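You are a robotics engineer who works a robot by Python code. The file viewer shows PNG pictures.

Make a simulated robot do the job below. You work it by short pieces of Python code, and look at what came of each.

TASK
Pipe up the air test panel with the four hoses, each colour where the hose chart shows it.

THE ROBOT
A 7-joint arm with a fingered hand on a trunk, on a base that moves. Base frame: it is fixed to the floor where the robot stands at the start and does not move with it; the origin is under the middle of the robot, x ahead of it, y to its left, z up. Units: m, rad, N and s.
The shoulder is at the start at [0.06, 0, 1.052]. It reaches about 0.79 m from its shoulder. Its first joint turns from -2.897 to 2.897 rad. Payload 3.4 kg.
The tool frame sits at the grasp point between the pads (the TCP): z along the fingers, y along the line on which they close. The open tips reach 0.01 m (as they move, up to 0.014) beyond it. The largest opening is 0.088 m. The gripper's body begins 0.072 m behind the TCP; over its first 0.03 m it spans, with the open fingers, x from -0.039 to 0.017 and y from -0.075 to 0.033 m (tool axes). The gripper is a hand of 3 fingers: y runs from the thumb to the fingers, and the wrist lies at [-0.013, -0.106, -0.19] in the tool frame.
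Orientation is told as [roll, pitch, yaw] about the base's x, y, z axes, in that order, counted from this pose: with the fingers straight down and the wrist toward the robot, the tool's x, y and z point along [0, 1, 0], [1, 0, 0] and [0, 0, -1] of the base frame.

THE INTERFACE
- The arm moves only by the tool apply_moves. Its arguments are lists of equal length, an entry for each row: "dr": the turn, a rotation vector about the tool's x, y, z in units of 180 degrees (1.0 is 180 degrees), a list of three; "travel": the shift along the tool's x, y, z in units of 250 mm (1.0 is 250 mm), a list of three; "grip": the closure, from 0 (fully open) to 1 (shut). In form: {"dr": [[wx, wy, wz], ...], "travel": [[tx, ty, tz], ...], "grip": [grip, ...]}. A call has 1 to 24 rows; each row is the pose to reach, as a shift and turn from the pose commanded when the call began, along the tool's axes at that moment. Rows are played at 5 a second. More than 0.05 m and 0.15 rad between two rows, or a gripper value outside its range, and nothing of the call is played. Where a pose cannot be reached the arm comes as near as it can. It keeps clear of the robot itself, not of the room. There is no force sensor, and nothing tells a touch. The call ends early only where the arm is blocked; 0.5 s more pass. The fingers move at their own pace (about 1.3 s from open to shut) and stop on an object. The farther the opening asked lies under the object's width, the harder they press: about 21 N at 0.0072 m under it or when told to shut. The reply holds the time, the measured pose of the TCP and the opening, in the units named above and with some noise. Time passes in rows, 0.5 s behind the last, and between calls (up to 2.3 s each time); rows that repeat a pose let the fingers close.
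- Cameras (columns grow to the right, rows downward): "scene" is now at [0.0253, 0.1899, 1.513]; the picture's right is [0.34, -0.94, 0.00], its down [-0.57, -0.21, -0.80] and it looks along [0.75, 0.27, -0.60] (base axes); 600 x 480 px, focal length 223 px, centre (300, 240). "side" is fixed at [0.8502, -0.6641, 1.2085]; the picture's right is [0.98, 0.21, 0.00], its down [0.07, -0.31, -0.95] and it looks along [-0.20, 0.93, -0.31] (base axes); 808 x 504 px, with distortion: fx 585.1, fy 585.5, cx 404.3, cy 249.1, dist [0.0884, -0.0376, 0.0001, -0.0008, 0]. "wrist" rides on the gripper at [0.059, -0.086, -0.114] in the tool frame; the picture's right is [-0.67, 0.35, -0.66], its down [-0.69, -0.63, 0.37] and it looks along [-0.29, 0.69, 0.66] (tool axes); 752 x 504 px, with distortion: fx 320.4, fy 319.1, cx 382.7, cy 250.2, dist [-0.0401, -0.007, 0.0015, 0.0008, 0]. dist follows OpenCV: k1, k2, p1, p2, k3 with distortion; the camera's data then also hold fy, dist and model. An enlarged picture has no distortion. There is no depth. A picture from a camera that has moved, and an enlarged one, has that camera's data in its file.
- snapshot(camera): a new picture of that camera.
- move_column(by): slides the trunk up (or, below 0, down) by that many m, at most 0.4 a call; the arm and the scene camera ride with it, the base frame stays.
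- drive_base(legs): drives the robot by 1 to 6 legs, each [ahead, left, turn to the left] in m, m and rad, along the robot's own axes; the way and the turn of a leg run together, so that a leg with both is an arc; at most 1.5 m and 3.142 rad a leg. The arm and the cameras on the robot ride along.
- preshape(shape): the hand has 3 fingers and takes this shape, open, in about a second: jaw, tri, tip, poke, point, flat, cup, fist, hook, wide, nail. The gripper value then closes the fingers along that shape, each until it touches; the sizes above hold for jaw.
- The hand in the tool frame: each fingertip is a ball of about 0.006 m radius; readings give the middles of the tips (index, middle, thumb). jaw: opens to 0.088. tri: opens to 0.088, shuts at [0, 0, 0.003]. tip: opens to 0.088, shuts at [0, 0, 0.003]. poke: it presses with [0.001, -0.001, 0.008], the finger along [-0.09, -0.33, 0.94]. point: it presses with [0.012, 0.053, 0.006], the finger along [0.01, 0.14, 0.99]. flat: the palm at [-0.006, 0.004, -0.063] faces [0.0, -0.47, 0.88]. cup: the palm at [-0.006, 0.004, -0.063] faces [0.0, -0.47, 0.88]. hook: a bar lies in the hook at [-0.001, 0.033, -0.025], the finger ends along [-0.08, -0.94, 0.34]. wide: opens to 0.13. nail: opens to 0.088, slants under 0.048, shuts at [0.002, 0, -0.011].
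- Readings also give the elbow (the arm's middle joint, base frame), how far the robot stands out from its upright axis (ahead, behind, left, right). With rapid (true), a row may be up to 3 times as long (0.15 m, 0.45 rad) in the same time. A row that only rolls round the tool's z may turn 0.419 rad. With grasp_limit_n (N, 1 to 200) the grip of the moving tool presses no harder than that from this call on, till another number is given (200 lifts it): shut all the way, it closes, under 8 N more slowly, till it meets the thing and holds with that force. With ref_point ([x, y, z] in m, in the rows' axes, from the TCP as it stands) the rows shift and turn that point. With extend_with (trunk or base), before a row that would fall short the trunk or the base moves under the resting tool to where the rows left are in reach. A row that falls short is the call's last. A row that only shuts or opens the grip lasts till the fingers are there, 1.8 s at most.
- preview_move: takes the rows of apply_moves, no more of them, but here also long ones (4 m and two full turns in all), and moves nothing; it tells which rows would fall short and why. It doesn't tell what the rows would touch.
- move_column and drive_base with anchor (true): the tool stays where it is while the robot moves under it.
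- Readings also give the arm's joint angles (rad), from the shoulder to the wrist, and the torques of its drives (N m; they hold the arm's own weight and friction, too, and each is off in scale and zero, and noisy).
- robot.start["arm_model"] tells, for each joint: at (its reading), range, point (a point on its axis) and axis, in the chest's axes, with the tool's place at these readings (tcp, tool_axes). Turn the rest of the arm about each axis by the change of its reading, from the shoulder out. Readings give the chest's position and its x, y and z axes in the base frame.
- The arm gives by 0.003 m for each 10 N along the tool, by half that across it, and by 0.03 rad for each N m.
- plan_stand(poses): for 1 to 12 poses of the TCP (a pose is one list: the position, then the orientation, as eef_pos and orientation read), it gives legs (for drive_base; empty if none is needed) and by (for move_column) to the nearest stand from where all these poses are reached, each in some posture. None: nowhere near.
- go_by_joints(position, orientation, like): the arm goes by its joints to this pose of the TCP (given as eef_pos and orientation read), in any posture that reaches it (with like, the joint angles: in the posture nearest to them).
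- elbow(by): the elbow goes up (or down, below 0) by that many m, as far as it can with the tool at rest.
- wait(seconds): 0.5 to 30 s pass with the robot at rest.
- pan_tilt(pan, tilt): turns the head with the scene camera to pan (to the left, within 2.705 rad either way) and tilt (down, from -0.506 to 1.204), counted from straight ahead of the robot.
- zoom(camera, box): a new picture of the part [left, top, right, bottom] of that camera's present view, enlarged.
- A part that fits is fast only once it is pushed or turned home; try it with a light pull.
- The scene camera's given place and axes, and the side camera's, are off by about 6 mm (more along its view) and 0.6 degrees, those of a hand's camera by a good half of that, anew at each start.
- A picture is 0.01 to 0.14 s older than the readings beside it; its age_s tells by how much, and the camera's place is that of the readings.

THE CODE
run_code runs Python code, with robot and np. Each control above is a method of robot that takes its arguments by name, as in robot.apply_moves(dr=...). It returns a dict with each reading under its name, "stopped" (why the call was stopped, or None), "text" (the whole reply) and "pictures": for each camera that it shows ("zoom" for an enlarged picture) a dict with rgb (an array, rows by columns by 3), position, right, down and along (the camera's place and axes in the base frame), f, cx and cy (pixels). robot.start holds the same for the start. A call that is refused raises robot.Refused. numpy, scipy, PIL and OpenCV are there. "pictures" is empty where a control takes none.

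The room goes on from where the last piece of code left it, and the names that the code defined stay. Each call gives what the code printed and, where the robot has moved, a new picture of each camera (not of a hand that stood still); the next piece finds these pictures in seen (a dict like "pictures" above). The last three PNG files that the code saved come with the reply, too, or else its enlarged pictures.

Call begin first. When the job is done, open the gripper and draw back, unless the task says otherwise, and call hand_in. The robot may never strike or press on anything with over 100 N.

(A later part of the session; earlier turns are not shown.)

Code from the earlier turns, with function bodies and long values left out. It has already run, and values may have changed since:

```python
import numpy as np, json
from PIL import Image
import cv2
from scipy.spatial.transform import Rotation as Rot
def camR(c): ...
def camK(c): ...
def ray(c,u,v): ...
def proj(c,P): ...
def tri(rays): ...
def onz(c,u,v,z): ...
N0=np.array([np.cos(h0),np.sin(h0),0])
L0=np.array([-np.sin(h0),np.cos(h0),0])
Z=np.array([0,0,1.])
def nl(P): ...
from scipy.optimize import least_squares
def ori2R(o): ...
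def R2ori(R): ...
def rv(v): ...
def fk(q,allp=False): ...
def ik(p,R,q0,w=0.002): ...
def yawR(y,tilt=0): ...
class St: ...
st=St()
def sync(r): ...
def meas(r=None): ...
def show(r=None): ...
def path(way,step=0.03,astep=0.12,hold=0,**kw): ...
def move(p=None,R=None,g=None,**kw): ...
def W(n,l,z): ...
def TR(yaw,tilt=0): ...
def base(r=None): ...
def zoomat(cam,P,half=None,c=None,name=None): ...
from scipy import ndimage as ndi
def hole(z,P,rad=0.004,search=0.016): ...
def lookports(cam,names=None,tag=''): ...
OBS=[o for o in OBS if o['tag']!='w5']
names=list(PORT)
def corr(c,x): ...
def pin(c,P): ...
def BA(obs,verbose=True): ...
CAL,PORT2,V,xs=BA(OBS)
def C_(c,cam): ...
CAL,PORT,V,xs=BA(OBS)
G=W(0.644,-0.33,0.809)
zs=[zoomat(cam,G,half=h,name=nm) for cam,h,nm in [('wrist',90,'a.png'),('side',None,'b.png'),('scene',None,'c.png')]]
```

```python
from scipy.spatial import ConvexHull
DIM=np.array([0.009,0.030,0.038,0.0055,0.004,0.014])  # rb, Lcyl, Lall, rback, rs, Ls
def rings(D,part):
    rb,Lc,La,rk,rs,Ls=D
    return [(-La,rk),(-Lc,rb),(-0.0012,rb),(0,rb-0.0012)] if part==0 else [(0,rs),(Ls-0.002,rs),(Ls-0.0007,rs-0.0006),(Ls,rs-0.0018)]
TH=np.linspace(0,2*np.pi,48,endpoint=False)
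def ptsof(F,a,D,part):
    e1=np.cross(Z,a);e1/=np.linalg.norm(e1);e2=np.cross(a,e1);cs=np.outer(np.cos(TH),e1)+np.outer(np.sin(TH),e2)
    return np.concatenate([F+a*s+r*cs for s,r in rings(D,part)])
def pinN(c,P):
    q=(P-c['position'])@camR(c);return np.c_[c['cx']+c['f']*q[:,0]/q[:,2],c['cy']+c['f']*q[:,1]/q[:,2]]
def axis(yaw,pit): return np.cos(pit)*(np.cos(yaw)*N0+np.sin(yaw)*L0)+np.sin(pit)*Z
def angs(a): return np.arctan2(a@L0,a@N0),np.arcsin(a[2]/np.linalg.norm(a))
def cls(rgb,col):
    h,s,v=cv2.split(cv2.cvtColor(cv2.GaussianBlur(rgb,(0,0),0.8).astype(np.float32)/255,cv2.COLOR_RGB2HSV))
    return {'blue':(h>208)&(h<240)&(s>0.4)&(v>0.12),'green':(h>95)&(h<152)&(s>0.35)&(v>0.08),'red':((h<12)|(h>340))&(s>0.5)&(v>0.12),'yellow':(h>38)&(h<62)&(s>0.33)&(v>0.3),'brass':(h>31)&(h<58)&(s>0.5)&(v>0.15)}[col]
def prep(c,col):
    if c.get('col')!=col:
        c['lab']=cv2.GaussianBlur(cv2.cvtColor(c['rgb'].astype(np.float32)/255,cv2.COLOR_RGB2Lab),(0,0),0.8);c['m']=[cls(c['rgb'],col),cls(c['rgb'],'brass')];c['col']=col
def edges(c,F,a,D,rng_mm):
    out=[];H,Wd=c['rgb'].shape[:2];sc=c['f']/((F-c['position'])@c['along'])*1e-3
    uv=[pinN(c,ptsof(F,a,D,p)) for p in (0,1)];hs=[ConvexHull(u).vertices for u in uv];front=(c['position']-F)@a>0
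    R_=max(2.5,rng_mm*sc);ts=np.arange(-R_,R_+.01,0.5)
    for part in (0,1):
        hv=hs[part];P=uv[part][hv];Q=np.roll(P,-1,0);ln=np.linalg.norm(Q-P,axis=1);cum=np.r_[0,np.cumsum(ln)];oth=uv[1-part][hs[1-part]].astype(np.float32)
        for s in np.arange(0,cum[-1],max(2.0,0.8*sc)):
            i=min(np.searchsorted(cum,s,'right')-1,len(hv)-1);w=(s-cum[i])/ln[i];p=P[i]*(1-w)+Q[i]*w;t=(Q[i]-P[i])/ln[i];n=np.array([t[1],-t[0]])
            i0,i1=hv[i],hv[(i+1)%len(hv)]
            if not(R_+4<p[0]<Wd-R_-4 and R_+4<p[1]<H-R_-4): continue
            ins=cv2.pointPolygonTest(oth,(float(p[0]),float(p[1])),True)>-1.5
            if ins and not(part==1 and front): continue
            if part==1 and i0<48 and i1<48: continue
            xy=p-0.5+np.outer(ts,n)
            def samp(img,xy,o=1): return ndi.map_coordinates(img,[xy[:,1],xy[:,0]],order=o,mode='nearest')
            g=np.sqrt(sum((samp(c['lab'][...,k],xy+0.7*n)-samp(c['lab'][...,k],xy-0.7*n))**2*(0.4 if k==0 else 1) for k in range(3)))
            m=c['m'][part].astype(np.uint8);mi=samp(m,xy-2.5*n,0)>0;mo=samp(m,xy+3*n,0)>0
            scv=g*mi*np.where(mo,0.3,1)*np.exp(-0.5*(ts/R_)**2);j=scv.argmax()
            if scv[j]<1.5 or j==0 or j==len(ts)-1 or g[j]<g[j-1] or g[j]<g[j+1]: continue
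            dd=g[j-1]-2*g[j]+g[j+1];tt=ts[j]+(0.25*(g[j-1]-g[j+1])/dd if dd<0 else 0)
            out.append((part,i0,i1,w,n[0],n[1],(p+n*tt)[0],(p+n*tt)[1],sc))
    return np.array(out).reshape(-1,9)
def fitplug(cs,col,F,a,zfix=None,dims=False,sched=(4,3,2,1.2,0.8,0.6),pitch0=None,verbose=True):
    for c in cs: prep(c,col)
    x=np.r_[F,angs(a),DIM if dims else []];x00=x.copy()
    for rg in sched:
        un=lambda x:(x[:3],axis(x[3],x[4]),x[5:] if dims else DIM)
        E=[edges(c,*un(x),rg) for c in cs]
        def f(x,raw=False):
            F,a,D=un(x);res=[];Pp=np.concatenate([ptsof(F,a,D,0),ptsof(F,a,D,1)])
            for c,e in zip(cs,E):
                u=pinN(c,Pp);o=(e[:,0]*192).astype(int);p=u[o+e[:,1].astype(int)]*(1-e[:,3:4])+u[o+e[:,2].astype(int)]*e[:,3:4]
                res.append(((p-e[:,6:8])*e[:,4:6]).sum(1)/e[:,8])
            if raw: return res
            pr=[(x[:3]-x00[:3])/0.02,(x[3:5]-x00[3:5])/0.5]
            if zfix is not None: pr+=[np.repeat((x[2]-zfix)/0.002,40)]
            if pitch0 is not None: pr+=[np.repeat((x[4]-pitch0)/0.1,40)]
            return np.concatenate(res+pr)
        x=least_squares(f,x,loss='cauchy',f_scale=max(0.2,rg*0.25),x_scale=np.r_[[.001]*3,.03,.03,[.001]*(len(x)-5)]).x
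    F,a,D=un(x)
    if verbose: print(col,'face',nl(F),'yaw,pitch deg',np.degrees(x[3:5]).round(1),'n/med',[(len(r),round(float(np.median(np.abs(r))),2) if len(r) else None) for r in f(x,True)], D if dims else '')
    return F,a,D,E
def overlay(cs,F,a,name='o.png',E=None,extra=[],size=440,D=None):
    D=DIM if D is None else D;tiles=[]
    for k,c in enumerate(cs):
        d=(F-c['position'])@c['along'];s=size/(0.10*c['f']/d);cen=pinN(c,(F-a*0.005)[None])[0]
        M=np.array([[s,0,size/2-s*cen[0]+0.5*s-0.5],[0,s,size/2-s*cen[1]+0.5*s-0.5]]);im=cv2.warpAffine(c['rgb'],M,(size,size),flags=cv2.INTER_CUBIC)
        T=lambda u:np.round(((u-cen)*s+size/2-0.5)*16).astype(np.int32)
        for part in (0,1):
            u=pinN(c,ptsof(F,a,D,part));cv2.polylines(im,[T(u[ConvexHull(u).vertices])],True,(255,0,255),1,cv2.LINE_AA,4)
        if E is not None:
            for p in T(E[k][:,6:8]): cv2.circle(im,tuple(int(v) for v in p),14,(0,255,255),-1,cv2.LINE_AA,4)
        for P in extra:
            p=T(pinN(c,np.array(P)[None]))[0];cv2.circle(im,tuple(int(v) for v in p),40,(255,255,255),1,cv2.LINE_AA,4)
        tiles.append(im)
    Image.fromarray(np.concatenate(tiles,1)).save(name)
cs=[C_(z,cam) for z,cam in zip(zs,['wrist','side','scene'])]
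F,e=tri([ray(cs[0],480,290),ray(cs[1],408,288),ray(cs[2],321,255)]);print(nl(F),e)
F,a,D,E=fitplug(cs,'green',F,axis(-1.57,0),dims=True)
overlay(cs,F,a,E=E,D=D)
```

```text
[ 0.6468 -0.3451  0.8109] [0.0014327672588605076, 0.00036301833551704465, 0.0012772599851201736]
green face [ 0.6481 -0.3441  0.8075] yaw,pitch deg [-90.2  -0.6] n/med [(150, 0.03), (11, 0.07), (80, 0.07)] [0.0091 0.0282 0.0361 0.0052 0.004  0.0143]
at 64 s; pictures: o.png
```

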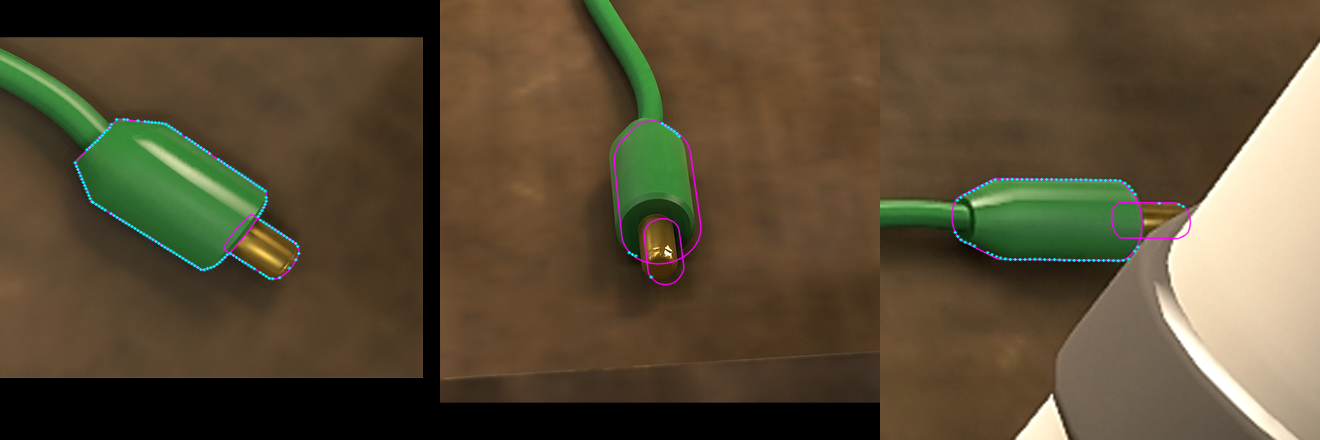

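```python
DIM=np.array([0.009,0.028,0.036,0.0052,0.004,0.014])
def fitplug(cs,col,F,a,zfix=None,sched=(4,3,2,1.2,0.8,0.6),pitch0=None,verbose=True,osd=None):
    for c in cs: prep(c,col)
    osd=np.repeat(osd if osd is not None else [0.7]*len(cs),2)
    x=np.r_[F,angs(a),np.zeros(2*len(cs))];x00=x.copy()
    scs=[c['f']/((F-c['position'])@c['along'])*1e-3 for c in cs]
    def shifted(x): return [dict(c,cx=c['cx']+x[5+2*i]*scs[i],cy=c['cy']+x[6+2*i]*scs[i]) for i,c in enumerate(cs)]
    for rg in sched:
        E=[edges(c,x[:3],axis(x[3],x[4]),DIM,rg) for c in shifted(x)]
        def f(x,raw=False):
            F,a=x[:3],axis(x[3],x[4]);res=[];Pp=np.concatenate([ptsof(F,a,DIM,0),ptsof(F,a,DIM,1)]);fs=max(0.15,rg*0.25)
            for c,e in zip(shifted(x),E):
                u=pinN(c,Pp);o=(e[:,0]*192).astype(int);p=u[o+e[:,1].astype(int)]*(1-e[:,3:4])+u[o+e[:,2].astype(int)]*e[:,3:4]
                res.append(((p-e[:,6:8])*e[:,4:6]).sum(1)/e[:,8])
            if raw: return res
            r=np.concatenate(res)/fs;r=np.sign(r)*np.sqrt(np.log1p(r*r))*0.5
            pr=[(x[:3]-x00[:3])/0.02,(x[3:5]-x00[3:5])/0.5,x[5:]/osd]
            if zfix is not None: pr+=[[(x[2]-zfix)/0.001]]
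            if pitch0 is not None: pr+=[[(x[4]-pitch0)/0.05]]
            return np.concatenate([r]+pr)
        x=least_squares(f,x,x_scale=np.r_[[.001]*3,.03,.03,[1]*(len(x)-5)],max_nfev=30).x
    F,a=x[:3],axis(x[3],x[4])
    if verbose: print(col,'face',nl(F),'yaw,pitch deg',np.degrees(x[3:5]).round(1),'n/med',[(len(r),round(float(np.median(np.abs(r))),2) if len(r) else None) for r in f(x,True)],'off',x[5:].round(1))
    return F,a,E,shifted(x)
def overlap(c,F,a):
    s=0;H,Wd=c['rgb'].shape[:2]
    for part in (0,1):
        u=pinN(c,ptsof(F,a,DIM,part));m=np.zeros((H,Wd),np.uint8);cv2.fillConvexPoly(m,np.round(u[ConvexHull(u).vertices]).astype(np.int32),1)
        s+=(c['m'][part][m>0].sum()/max(1,m.sum()))*(1 if part==0 else 0.35)
    return s
def coarse(c,col,guess,z=0.809,yaws=None):
    prep(c,col);d=(guess-c['position'])@c['along'];sc=c['f']/d
    m=ndi.binary_fill_holes(ndi.binary_closing(c['m'][0],iterations=2));dt=ndi.distance_transform_edt(m);lab,n=ndi.label(dt>0.0062*sc)
    if n==0: return None
    cen=[onz(c,v+.5,u+.5,z) for u,v in ndi.center_of_mass(lab>0,lab,range(1,n+1))];M=min(cen,key=lambda p:np.linalg.norm(p-guess))
    y=max(np.arange(-np.pi,np.pi,0.07) if yaws is None else yaws,key=lambda y:overlap(c,M+axis(y,0)*0.016,axis(y,0)))
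    return M+axis(y,0)*0.016,axis(y,0)
def views(P,cams,span=0.14):
    out=[]
    for cam in cams:
        c=robot.snapshot(camera=cam)['pictures'][cam];d=(P-c['position'])@c['along'];Wd=c['rgb'].shape[1]
        z=zoomat(cam,P,half=max(Wd/12,span/2*c['f']/d),c=c);z=C_(z,cam);z['cam']=cam;out.append(z)
    return out
def locate(col,guess,cams=('wrist','scene'),z=0.809,yaws=None,name='o.png'):
    cs=views(guess,cams);F,a=coarse(cs[0],col,guess,z,yaws)
    F,a,E,cs2=fitplug(cs,col,F,a,osd=[0.5 if c=='wrist' else 1.5 for c in cams]);overlay(cs2,F,a,name,E)
    return F,a
move(W(0.775,-0.39,0.87),TR(0),0.55); r=robot.wait(seconds=0.5); show(r); print(r['fingertips'])
Fp,ap=locate('blue',W(0.775,-0.38,0.809))
```

```text
t 65.8 tcp nl [ 0.7762 -0.3891  0.8703] ori [-0.002  -0.002  -0.0003] w 0.0386 q [ 0.47  0.72 -0.46  1.61  1.25  0.75 -1.67] stopped None
[[0.0052, 0.0261, 0.0029], [-0.0092, 0.0261, 0.0037], [0.0002, -0.0257, 0.0031]]
blue face [ 0.8011 -0.4049  0.8089] yaw,pitch deg [-85.9  -0.6] n/med [(125, 0.02), (81, 0.04)] off [ 0.   0.1 -0.3 -0.7]
at 66 s; pictures: scene, wrist, side, o.png
```

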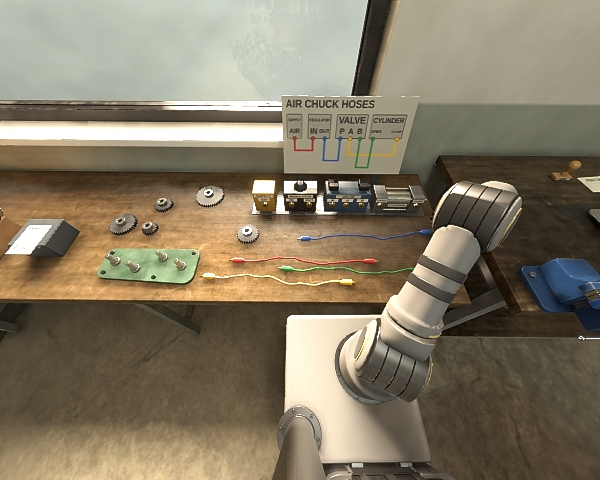

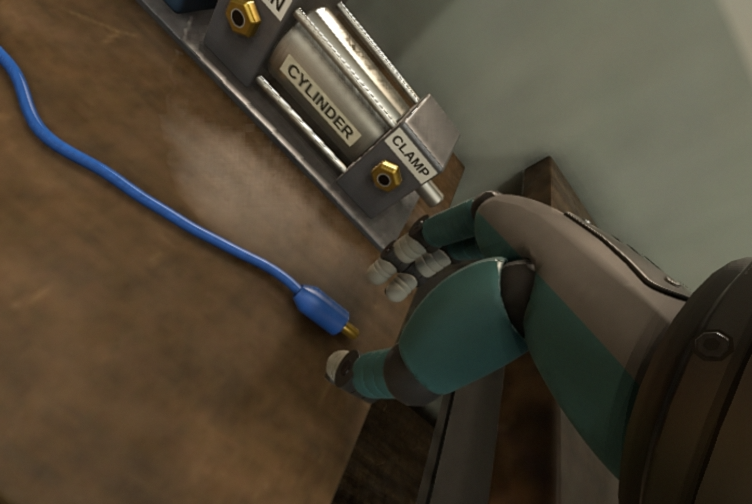

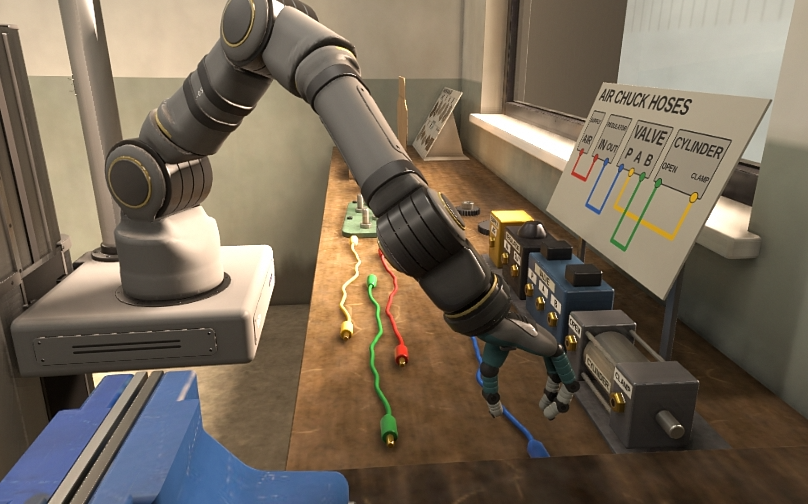

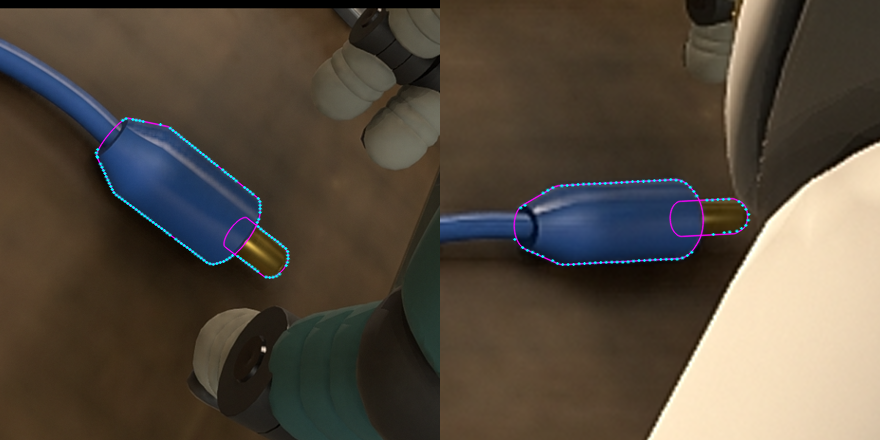

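```python
def grasp_pose(F,a,opt,back=None,z=0.8118):
    y,_=angs(a);ah=axis(y,0)
    back=back or (0.018 if opt==1 else 0.014)
    p=F-ah*back;p[2]=z
    yaw=y+(np.pi/2 if opt==1 else -np.pi/2);yaw=(yaw+np.pi)%(2*np.pi)-np.pi
    return p,TR(yaw),yaw
pg,Rg,yw=grasp_pose(Fp,ap,1);print(nl(pg),yw)
move(pg+Z*0.035,Rg)
r=move(pg,step=0.008,hold=1);show()
cs=views(Fp-ap*0.01,('wrist','scene'));F,a,E,cs2=fitplug(cs,'blue',Fp,ap,osd=[.5,1.5]);overlay(cs2,F,a,'o.png',E,extra=[st.p+st.R@np.array(t) for t in r['fingertips']])
print('in tool',st.R.T@(F-st.p),st.R.T@a,r['fingertips'])
```

```text
[ 0.7998 -0.3869  0.8118] 0.0718335051637764
t 68.1 tcp nl [ 0.7993 -0.3856  0.8106] ori [-0.002   0.001   0.0667] w 0.0386 q [ 0.52  0.91 -0.36  1.48  1.32  0.73 -1.77] stopped None
blue face [ 0.8008 -0.4037  0.8087] yaw,pitch deg [-83.2  -4.6] n/med [(62, 0.02), (46, 0.07)] off [ 0.   0.1 -0.7 -1. ]
in tool [-0.0168 -0.0003  0.0031] [-0.9957  0.0472  0.0802] [[0.0052, 0.0261, 0.0029], [-0.0092, 0.0261, 0.0037], [0.0002, -0.0257, 0.0031]]
at 68 s; pictures: scene, wrist, side, o.png
```

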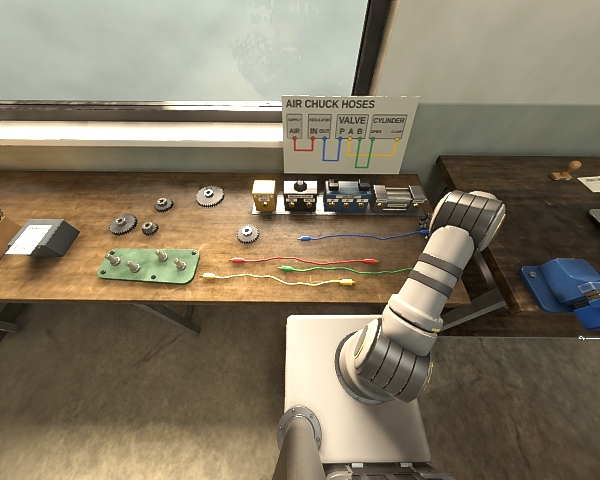

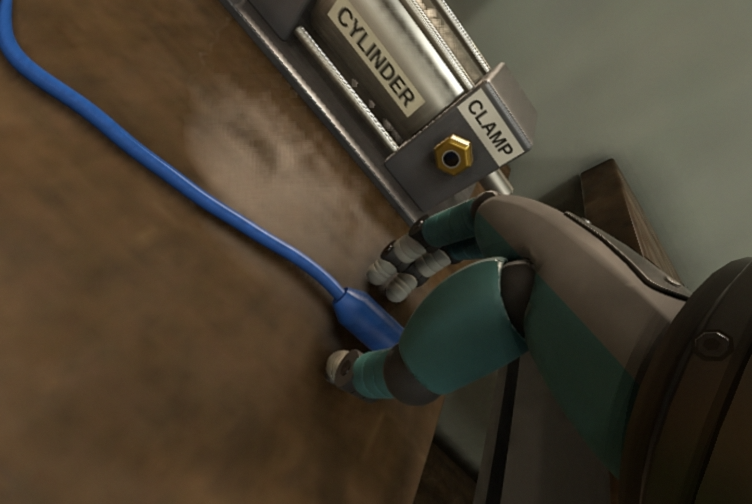

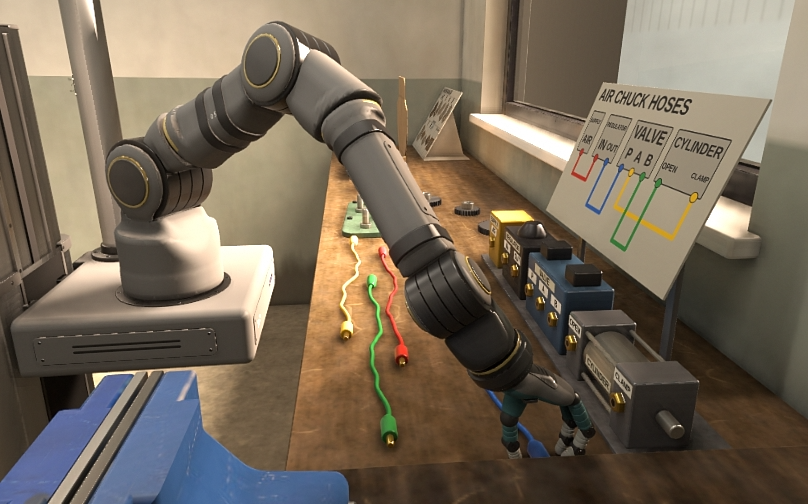

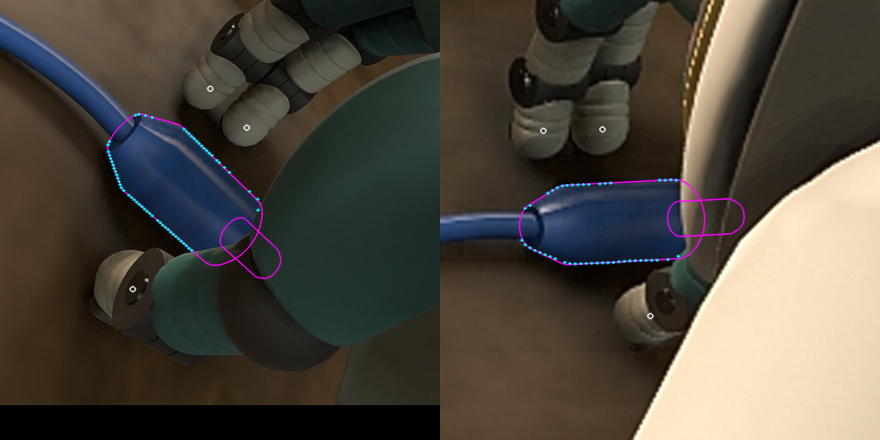

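```python
r=move(g=0.65); print(r['gripper_width'],r['fingertips'])
r=move(g=1.0,hold=3,grasp_limit_n=6); print(r['gripper_width'],r['fingertips'])
r=move(g=1.0,hold=3,grasp_limit_n=200); print(r['gripper_width'],r['fingertips'])
r=move(st.p+Z*0.04,step=0.008); show(); print(r['gripper_width'],r['fingertips'])
Ft=np.array([-0.018,0,0.003]);at=np.array([-1.,0,0])
cs=views(st.p+st.R@Ft,('wrist','scene','side'));F,a,E,cs2=fitplug(cs,'blue',st.p+st.R@Ft,st.R@at,osd=[.5,1.,1.]);overlay(cs2,F,a,'o.png',E,extra=[st.p+st.R@np.array(t) for t in r['fingertips']])
print('in tool',st.R.T@(F-st.p),st.R.T@a)
```

```text
0.0319 [[0.005, 0.0213, 0.0029], [-0.0085, 0.0218, 0.0021], [-0.0006, -0.0211, 0.0018]]
0.0148 [[0.0044, 0.0112, 0.0035], [-0.0093, 0.0124, 0.0035], [0.0004, -0.0155, 0.0018]]
0.0117 [[0.0015, 0.0115, 0.0029], [-0.009, 0.0102, 0.0037], [0.0011, -0.0128, 0.0023]]
t 73.8 tcp nl [ 0.8009 -0.3871  0.8516] ori [-0.002   0.001   0.0667] w 0.011 q [ 0.49  0.82 -0.41  1.48  1.23  0.78 -1.67] stopped None
0.011 [[0.0006, 0.0099, 0.0027], [-0.009, 0.0102, 0.0037], [0.0005, -0.0128, 0.0022]]
blue face [ 0.8001 -0.4072  0.8502] yaw,pitch deg [-90.9   1. ] n/med [(58, 0.03), (24, 0.07), (71, 0.06)] off [-0.4  0.1  0.4 -1.1  0.9  0.1]
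in tool [-0.0203 -0.0012  0.0016] [-0.9961 -0.0867 -0.0178]
at 74 s; pictures: scene, wrist, side, o.png
```

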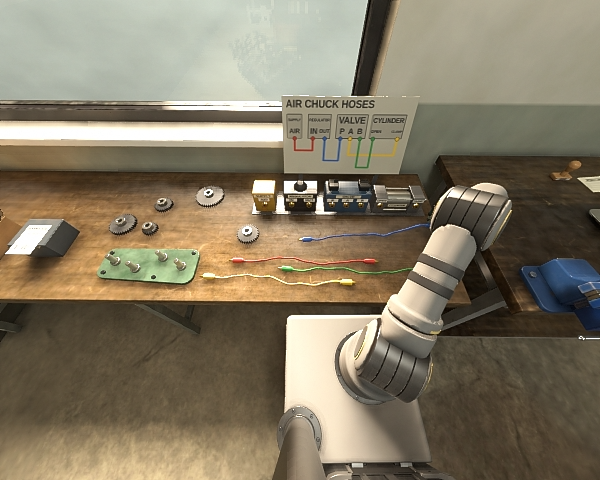

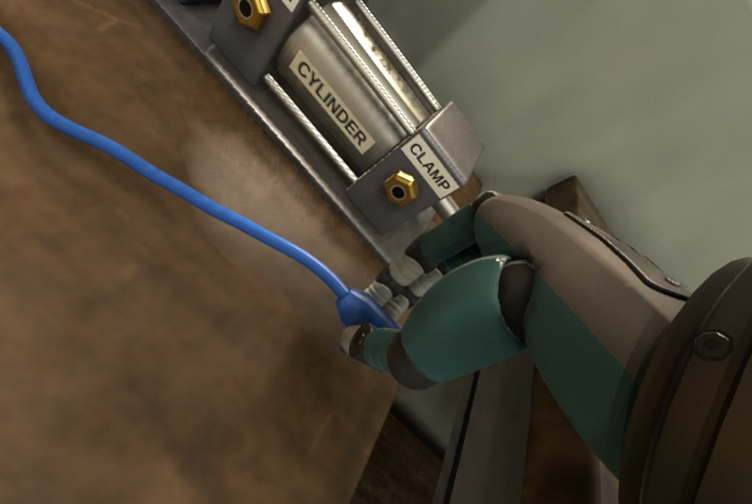

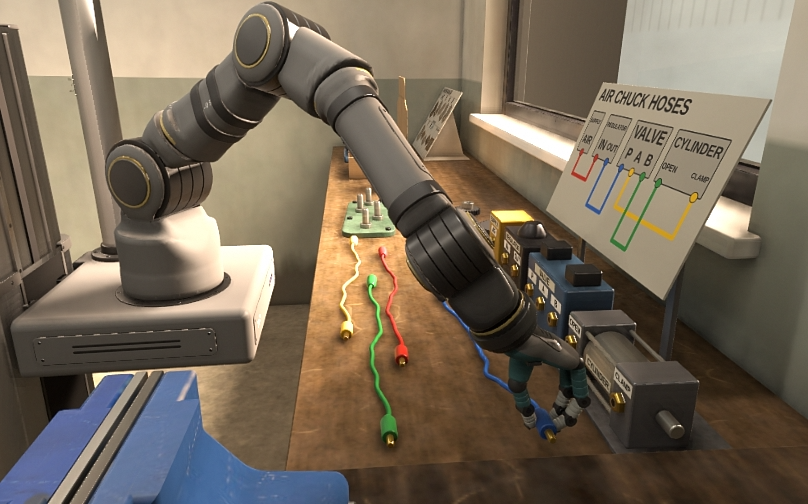

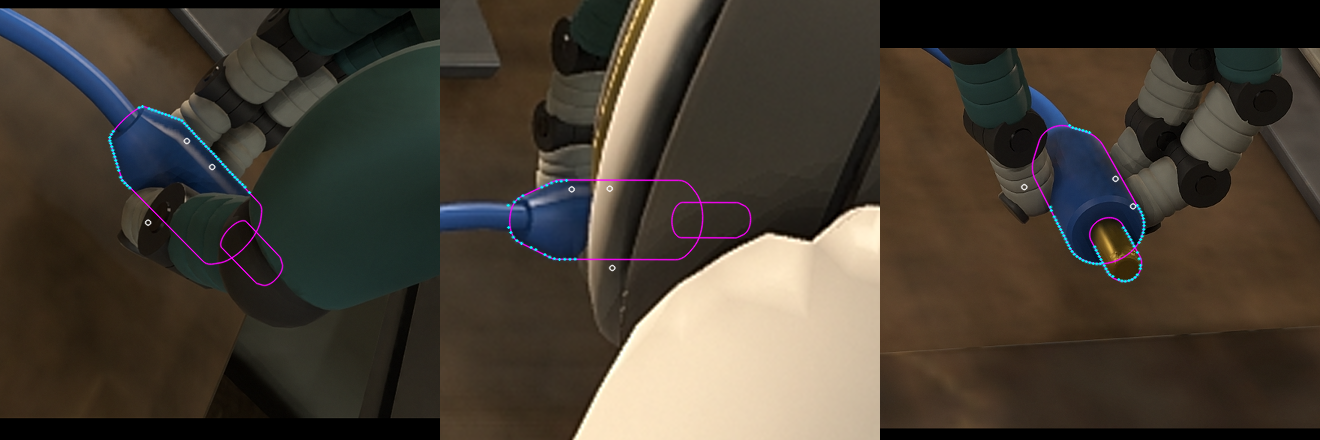

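```python
NP=axis(-0.0085,0)
LP=np.cross(Z,NP)
def align(Rn,at,target=None):
    target=NP if target is None else target
    a=Rn@at;w=np.cross(a,target);s=np.linalg.norm(w)
    return (rv(w/s*np.arctan2(s,a@target)) if s>1e-9 else np.eye(3))@Rn
def pose_for(port,gap,opt,Ft,at,dl=0,dz=0):
    """gap: plug's front face to the port's face"""
    R=align(TR(np.pi/2 if opt==1 else -np.pi/2),at)
    return PORT[port]-NP*gap+LP*dl+Z*dz-R@Ft,R
def inhand(col,port=None,cams=('wrist','scene','side'),name='o.png',sched=(3,2,1.2,0.8,0.6)):
    global Ft,at,last
    F0,a0=st.p+st.R@Ft,st.R@at
    cs=views(F0,cams);F,a,E,cs2=fitplug(cs,col,F0,a0,osd=[{'wrist':0.8,'scene':0.7,'side':0.3}[c] for c in cams],sched=sched)
    overlay(cs2,F,a,name,E,extra=[PORT[port]] if port else [])
    Ft,at=st.R.T@(F-st.p),st.R.T@a;last=(cs,F,a)
    print('in tool',Ft,at,'tips',st.r['fingertips'])
    if port:
        d=F+a*DIM[5]-PORT[port];print('tip - port (n,l,z) mm',(np.array([d@NP,d@LP,d[2]])*1e3).round(2))
    return F,a
Ft,at=st.R.T@(F-st.p),st.R.T@a
p1,R1=pose_for('P',0.035,1,Ft,at)
path([(W(0.78,-0.28,0.87),TR(0.4),None),(W(0.80,-0.12,0.865),TR(1.2),None),(p1-NP*0.015+Z*0.005,R1,None),(p1,R1,None)],step=0.02,astep=0.08,hold=2);show()
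F,a=inhand('blue','P')
```

```text
t 79.9 tcp nl [ 0.8368 -0.0432  0.8522] ori [0.018  0.003  1.6417] w 0.0107 q [ 0.07  0.9  -0.12  1.26  0.76  1.27 -2.13] stopped None
blue face [ 0.8594 -0.0424  0.849 ] yaw,pitch deg [ 5.3 -0.6] n/med [(59, 0.04), (56, 0.08), (73, 0.03)] off [ 0.5  0.2 -0.2  0.1 -0.1  0. ]
in tool [-0.0239 -0.0009  0.0025] [-0.9999  0.015  -0.0078] tips [[0.0006, 0.0099, 0.0027], [-0.0102, 0.0113, 0.0026], [-0.002, -0.0133, 0.0013]]
tip - port (n,l,z) mm [-17.46   2.03  -1.06]
at 80 s; pictures: scene, wrist, side, o.png
```

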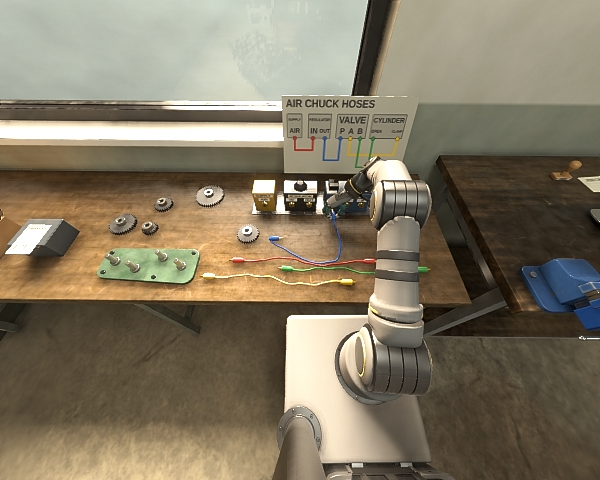

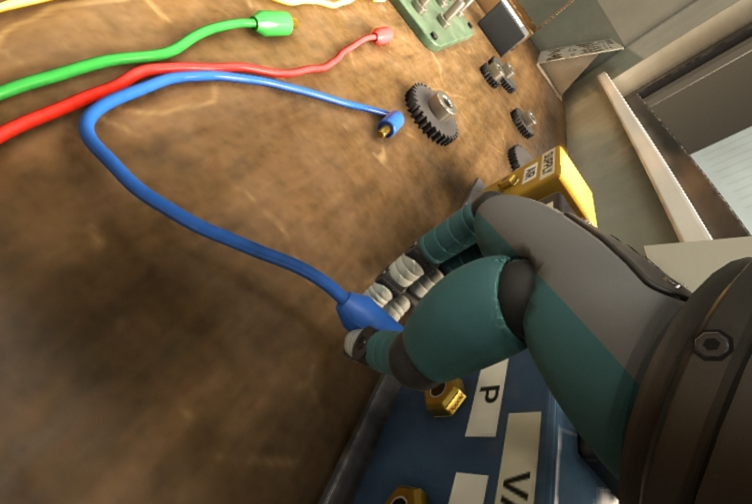

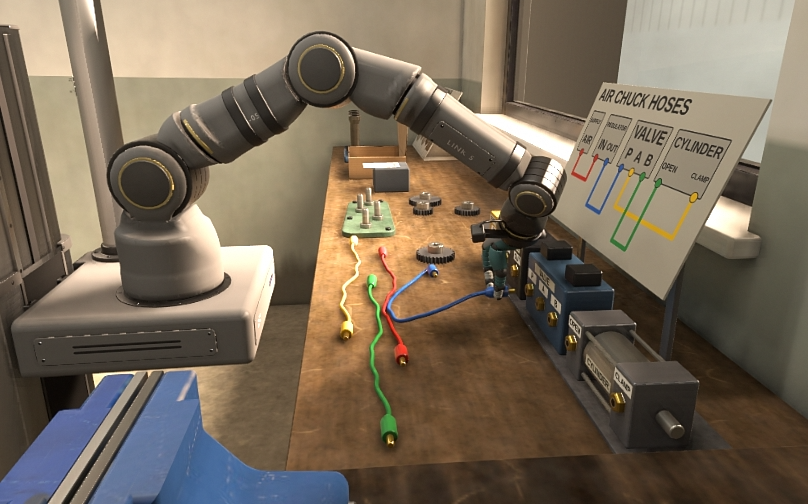

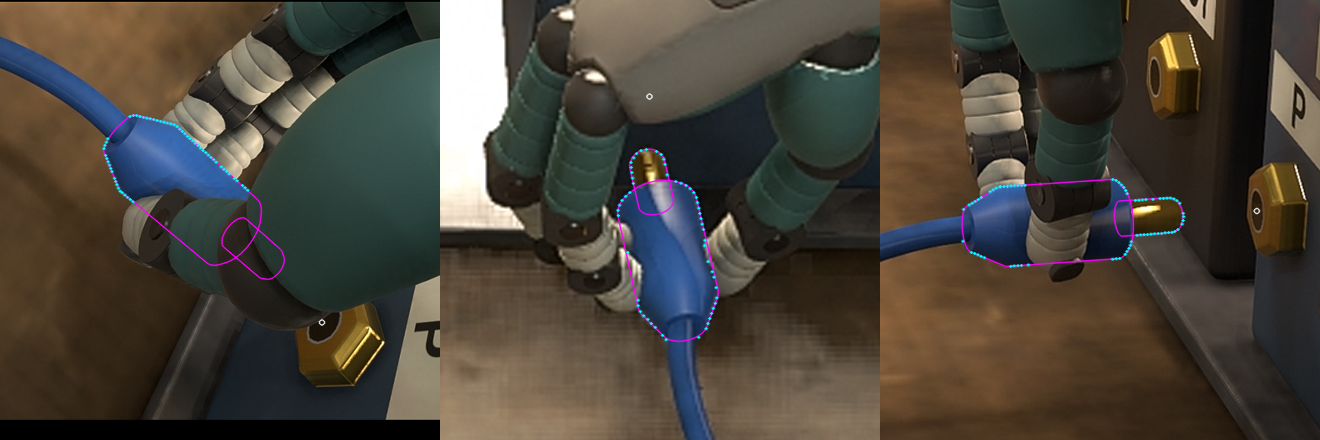

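```python
p1,R1=pose_for('P',0.024,1,Ft,at)
move(p1,R1,step=0.005,astep=0.04,hold=2);show()
F,a=inhand('blue','P')
st.r=robot.wait(seconds=2)
F,a=inhand('blue','P')
print(st.r['joint torques'])
```

```text
t 81.0 tcp nl [ 0.8437 -0.0413  0.8513] ori [0.008  0.003  1.5487] w 0.0107 q [ 0.07  0.89 -0.12  1.29  0.8   1.2  -2.08] stopped None
blue face [ 0.8669 -0.0416  0.8499] yaw,pitch deg [0.1 0. ] n/med [(56, 0.02), (58, 0.09), (72, 0.04)] off [ 0.1  0.5 -0.2  0.1 -0.  -0. ]
in tool [-0.024   0.0006  0.0025] [-0.9996  0.0256 -0.0081] tips [[0.0006, 0.0099, 0.0027], [-0.0102, 0.0113, 0.0026], [-0.002, -0.0133, 0.0013]]
tip - port (n,l,z) mm [-9.95  1.65 -0.03]
blue face [ 0.8664 -0.0421  0.8498] yaw,pitch deg [-1.8 -0.1] n/med [(61, 0.03), (52, 0.07), (69, 0.03)] off [ 0.1  0.4 -0.3  0.1 -0.  -0. ]
in tool [-0.0236  0.      0.0026] [-0.9999 -0.0085 -0.0059] tips [[0.0006, 0.0099, 0.0027], [-0.0102, 0.0113, 0.0026], [-0.001, -0.0126, 0.0026]]
tip - port (n,l,z) mm [-10.38   0.61  -0.2 ]
[-0.06, -13.11, -0.03, -4.51, 0.44, 0.28, 0.08]
at 83 s; pictures: scene, wrist, side, o.png
```

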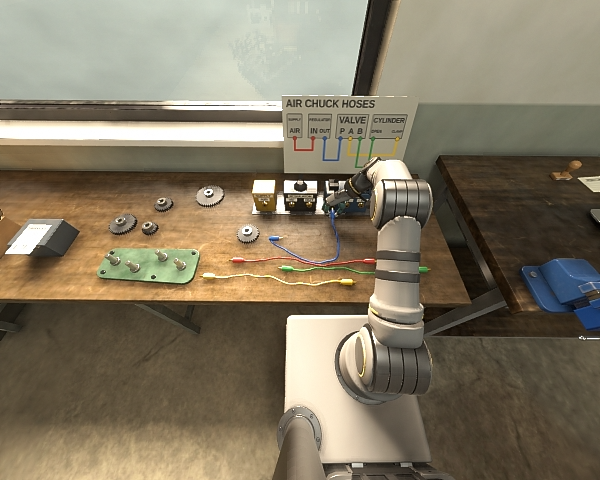

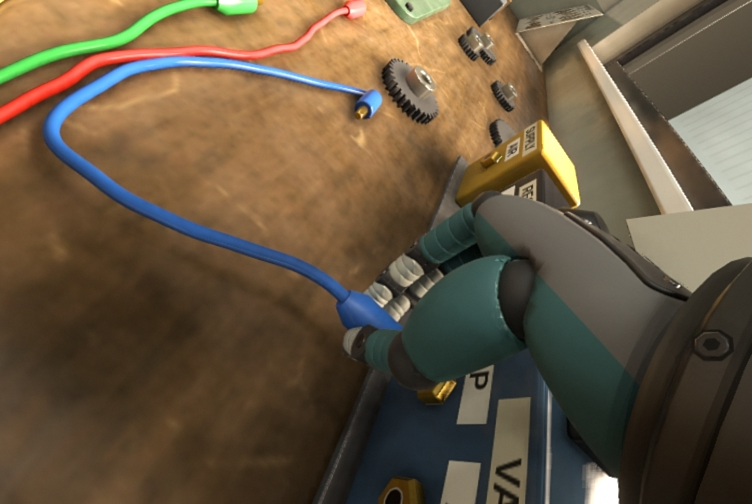

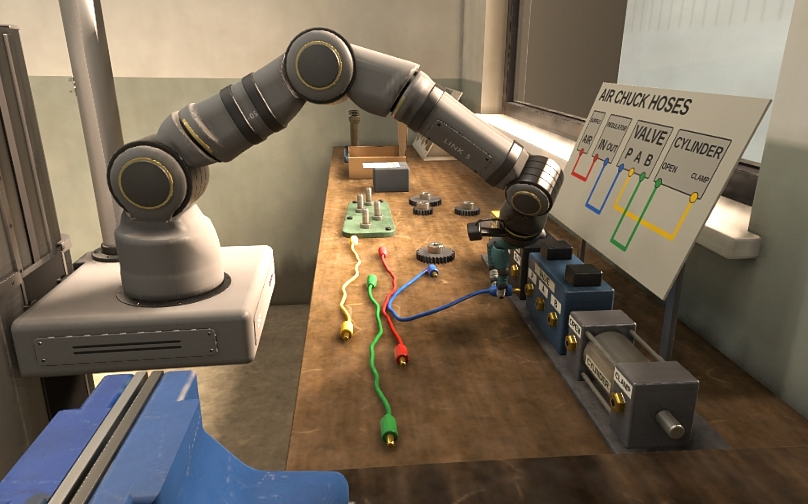

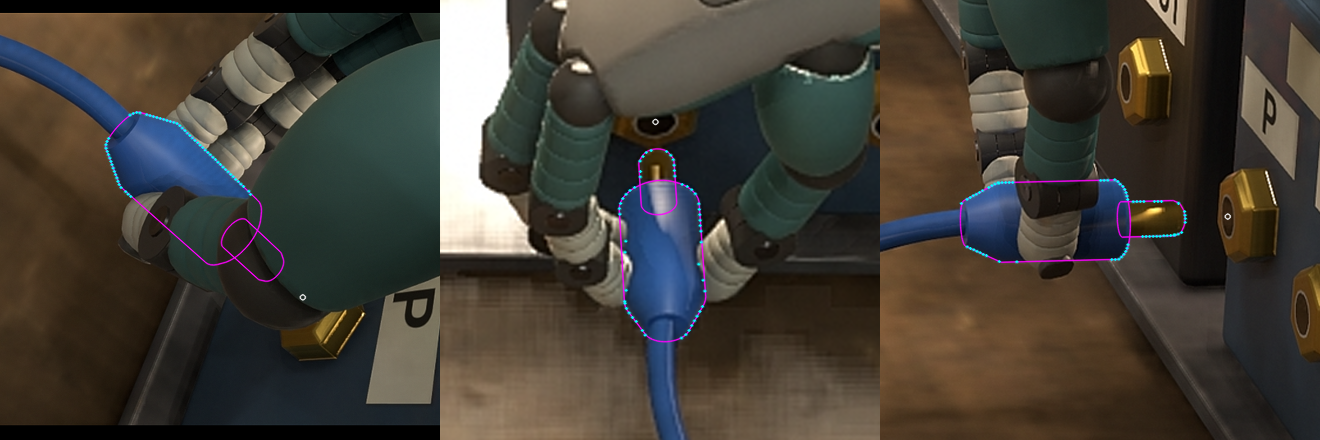

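```python
p1,R1=pose_for('P',0.011,1,Ft,at)
move(p1,R1,step=0.003,astep=0.04,hold=1);show();print(st.r['joint torques'])
F,a=inhand('blue','P')
```

```text
t 84.4 tcp nl [ 0.8565 -0.0431  0.852 ] ori [0.011  0.004  1.5627] w 0.0108 q [ 0.07  0.94 -0.12  1.19  0.78  1.25 -2.05] stopped None
[0.13, -13.05, -0.11, -4.8, 0.41, 0.32, 0.09]
blue face [ 0.8787 -0.0436  0.8495] yaw,pitch deg [-1.  -0.3] n/med [(56, 0.03), (55, 0.11), (56, 0.04)] off [-0.4 -0.  -0.2  0.2  0.1 -0.1]
in tool [-0.0224 -0.0004  0.0031] [-0.9998 -0.0184 -0.0012] tips [[0.0006, 0.0099, 0.0027], [-0.0102, 0.0113, 0.0026], [-0.001, -0.0126, 0.0026]]
tip - port (n,l,z) mm [ 1.86 -0.6  -0.51]
at 85 s; pictures: scene, wrist, side, o.png
```

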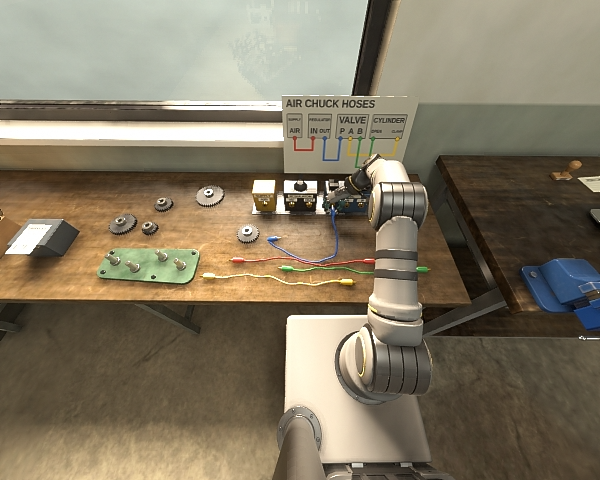

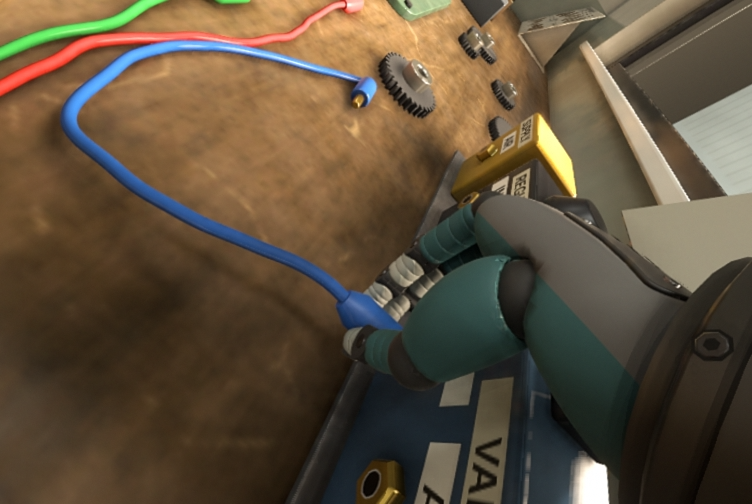

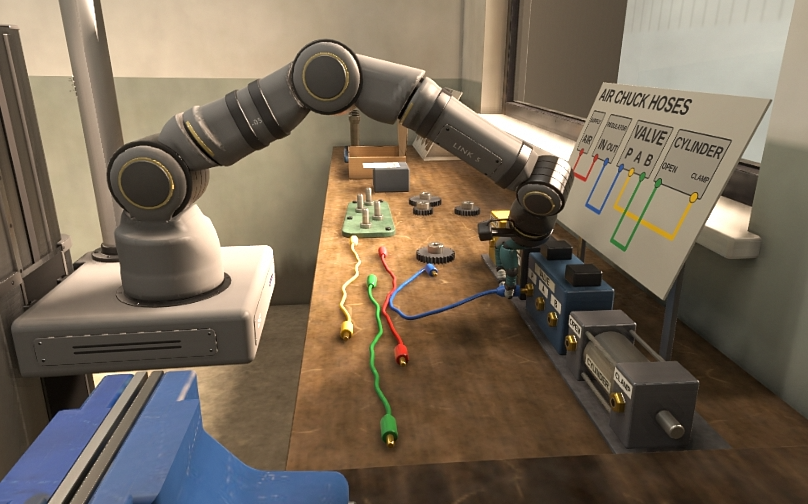

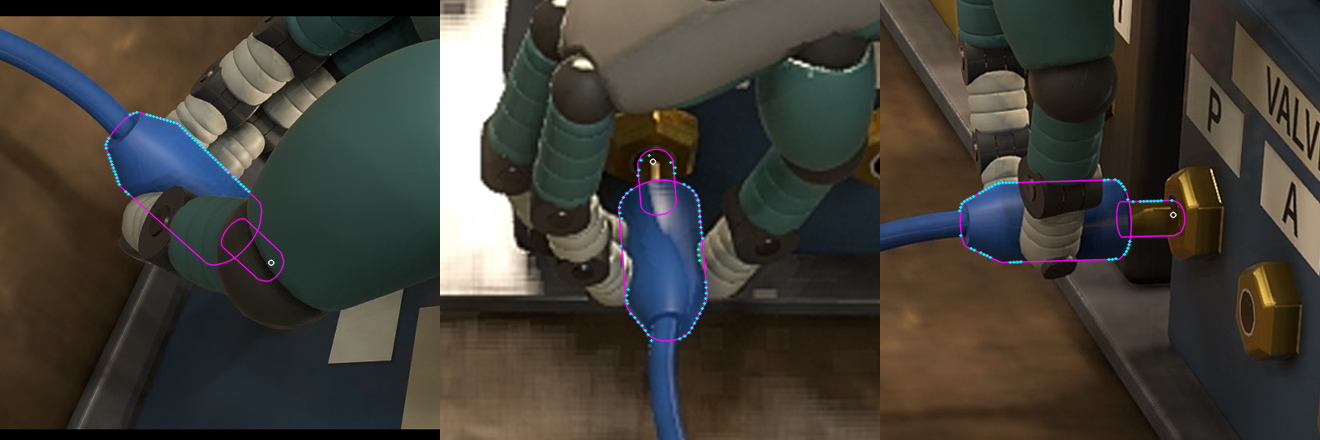

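```python
def jac(q):
    p,R=fk(q);J=np.zeros((6,7))
    for i in range(7):
        d=np.zeros(7);d[i]=1e-4;p2,R2=fk(q+d);J[:3,i]=(p2-p)/1e-4;J[3:,i]=Rot.from_matrix(R2@R.T).as_rotvec()/1e-4
    return J
def force(tau0):
    J=jac(np.array(st.r['joint angles']));dt=np.array(st.r['joint torques'])-tau0
    f=np.linalg.lstsq(J[:3].T,dt,rcond=None)[0];f=np.array(st.r['chest axes']).T@f
    return nl(f).round(1)
tau0=np.array(st.r['joint torques'])
move(st.p+NP*0.006+LP*0.0004+Z*0.0004,step=0.002,hold=1);show();print(st.r['joint torques'],force(tau0))
F,a=inhand('blue','P',name='a.png')
move(st.p+NP*0.005,step=0.002,hold=1);show();print(st.r['joint torques'],force(tau0))
F,a=inhand('blue','P',name='b.png')
```

```text
t 85.6 tcp nl [ 0.8593 -0.0414  0.8529] ori [0.013  0.004  1.5627] w 0.0109 q [ 0.07  0.96 -0.12  1.15  0.78  1.26 -2.04] stopped None
[0.26, -14.24, -0.28, -6.47, 0.77, -0.66, -0.04] [ 5.1 -0.1  0.3]
blue face [ 0.8818 -0.0422  0.8499] yaw,pitch deg [-2.  -0.9] n/med [(64, 0.04), (45, 0.12), (60, 0.04)] off [ 0.3  0.3  0.4  0.1 -0.1 -0. ]
in tool [-0.0195  0.0007  0.0031] [-0.9994 -0.0345  0.0098] tips [[0.0006, 0.0099, 0.0027], [-0.0102, 0.0113, 0.0026], [-0.001, -0.0126, 0.0026]]
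tip - port (n,l,z) mm [ 4.96  0.68 -0.23]
t 86.7 tcp nl [ 0.8649 -0.0418  0.8541] ori [0.012  0.005  1.5687] w 0.0108 q [ 0.08  0.98 -0.12  1.11  0.78  1.28 -2.02] stopped None
[0.44, -15.97, -0.53, -8.17, 1.11, -1.66, -0.19] [ 9.9 -0.5  1.7]
blue face [ 0.8855 -0.0429  0.8503] yaw,pitch deg [-0.9 -2.7] n/med [(63, 0.02), (43, 0.11), (48, 0.03)] off [-0.5  0.8 -0.2  0.1 -0.  -0.1]
in tool [-0.0183  0.0001  0.0027] [-0.999  -0.015   0.0415] tips [[0.0006, 0.0099, 0.0027], [-0.0102, 0.0113, 0.0026], [-0.001, -0.0126, 0.0026]]
tip - port (n,l,z) mm [ 8.72  0.28 -0.32]
at 87 s; pictures: scene, wrist, side, a.png, b.png
```

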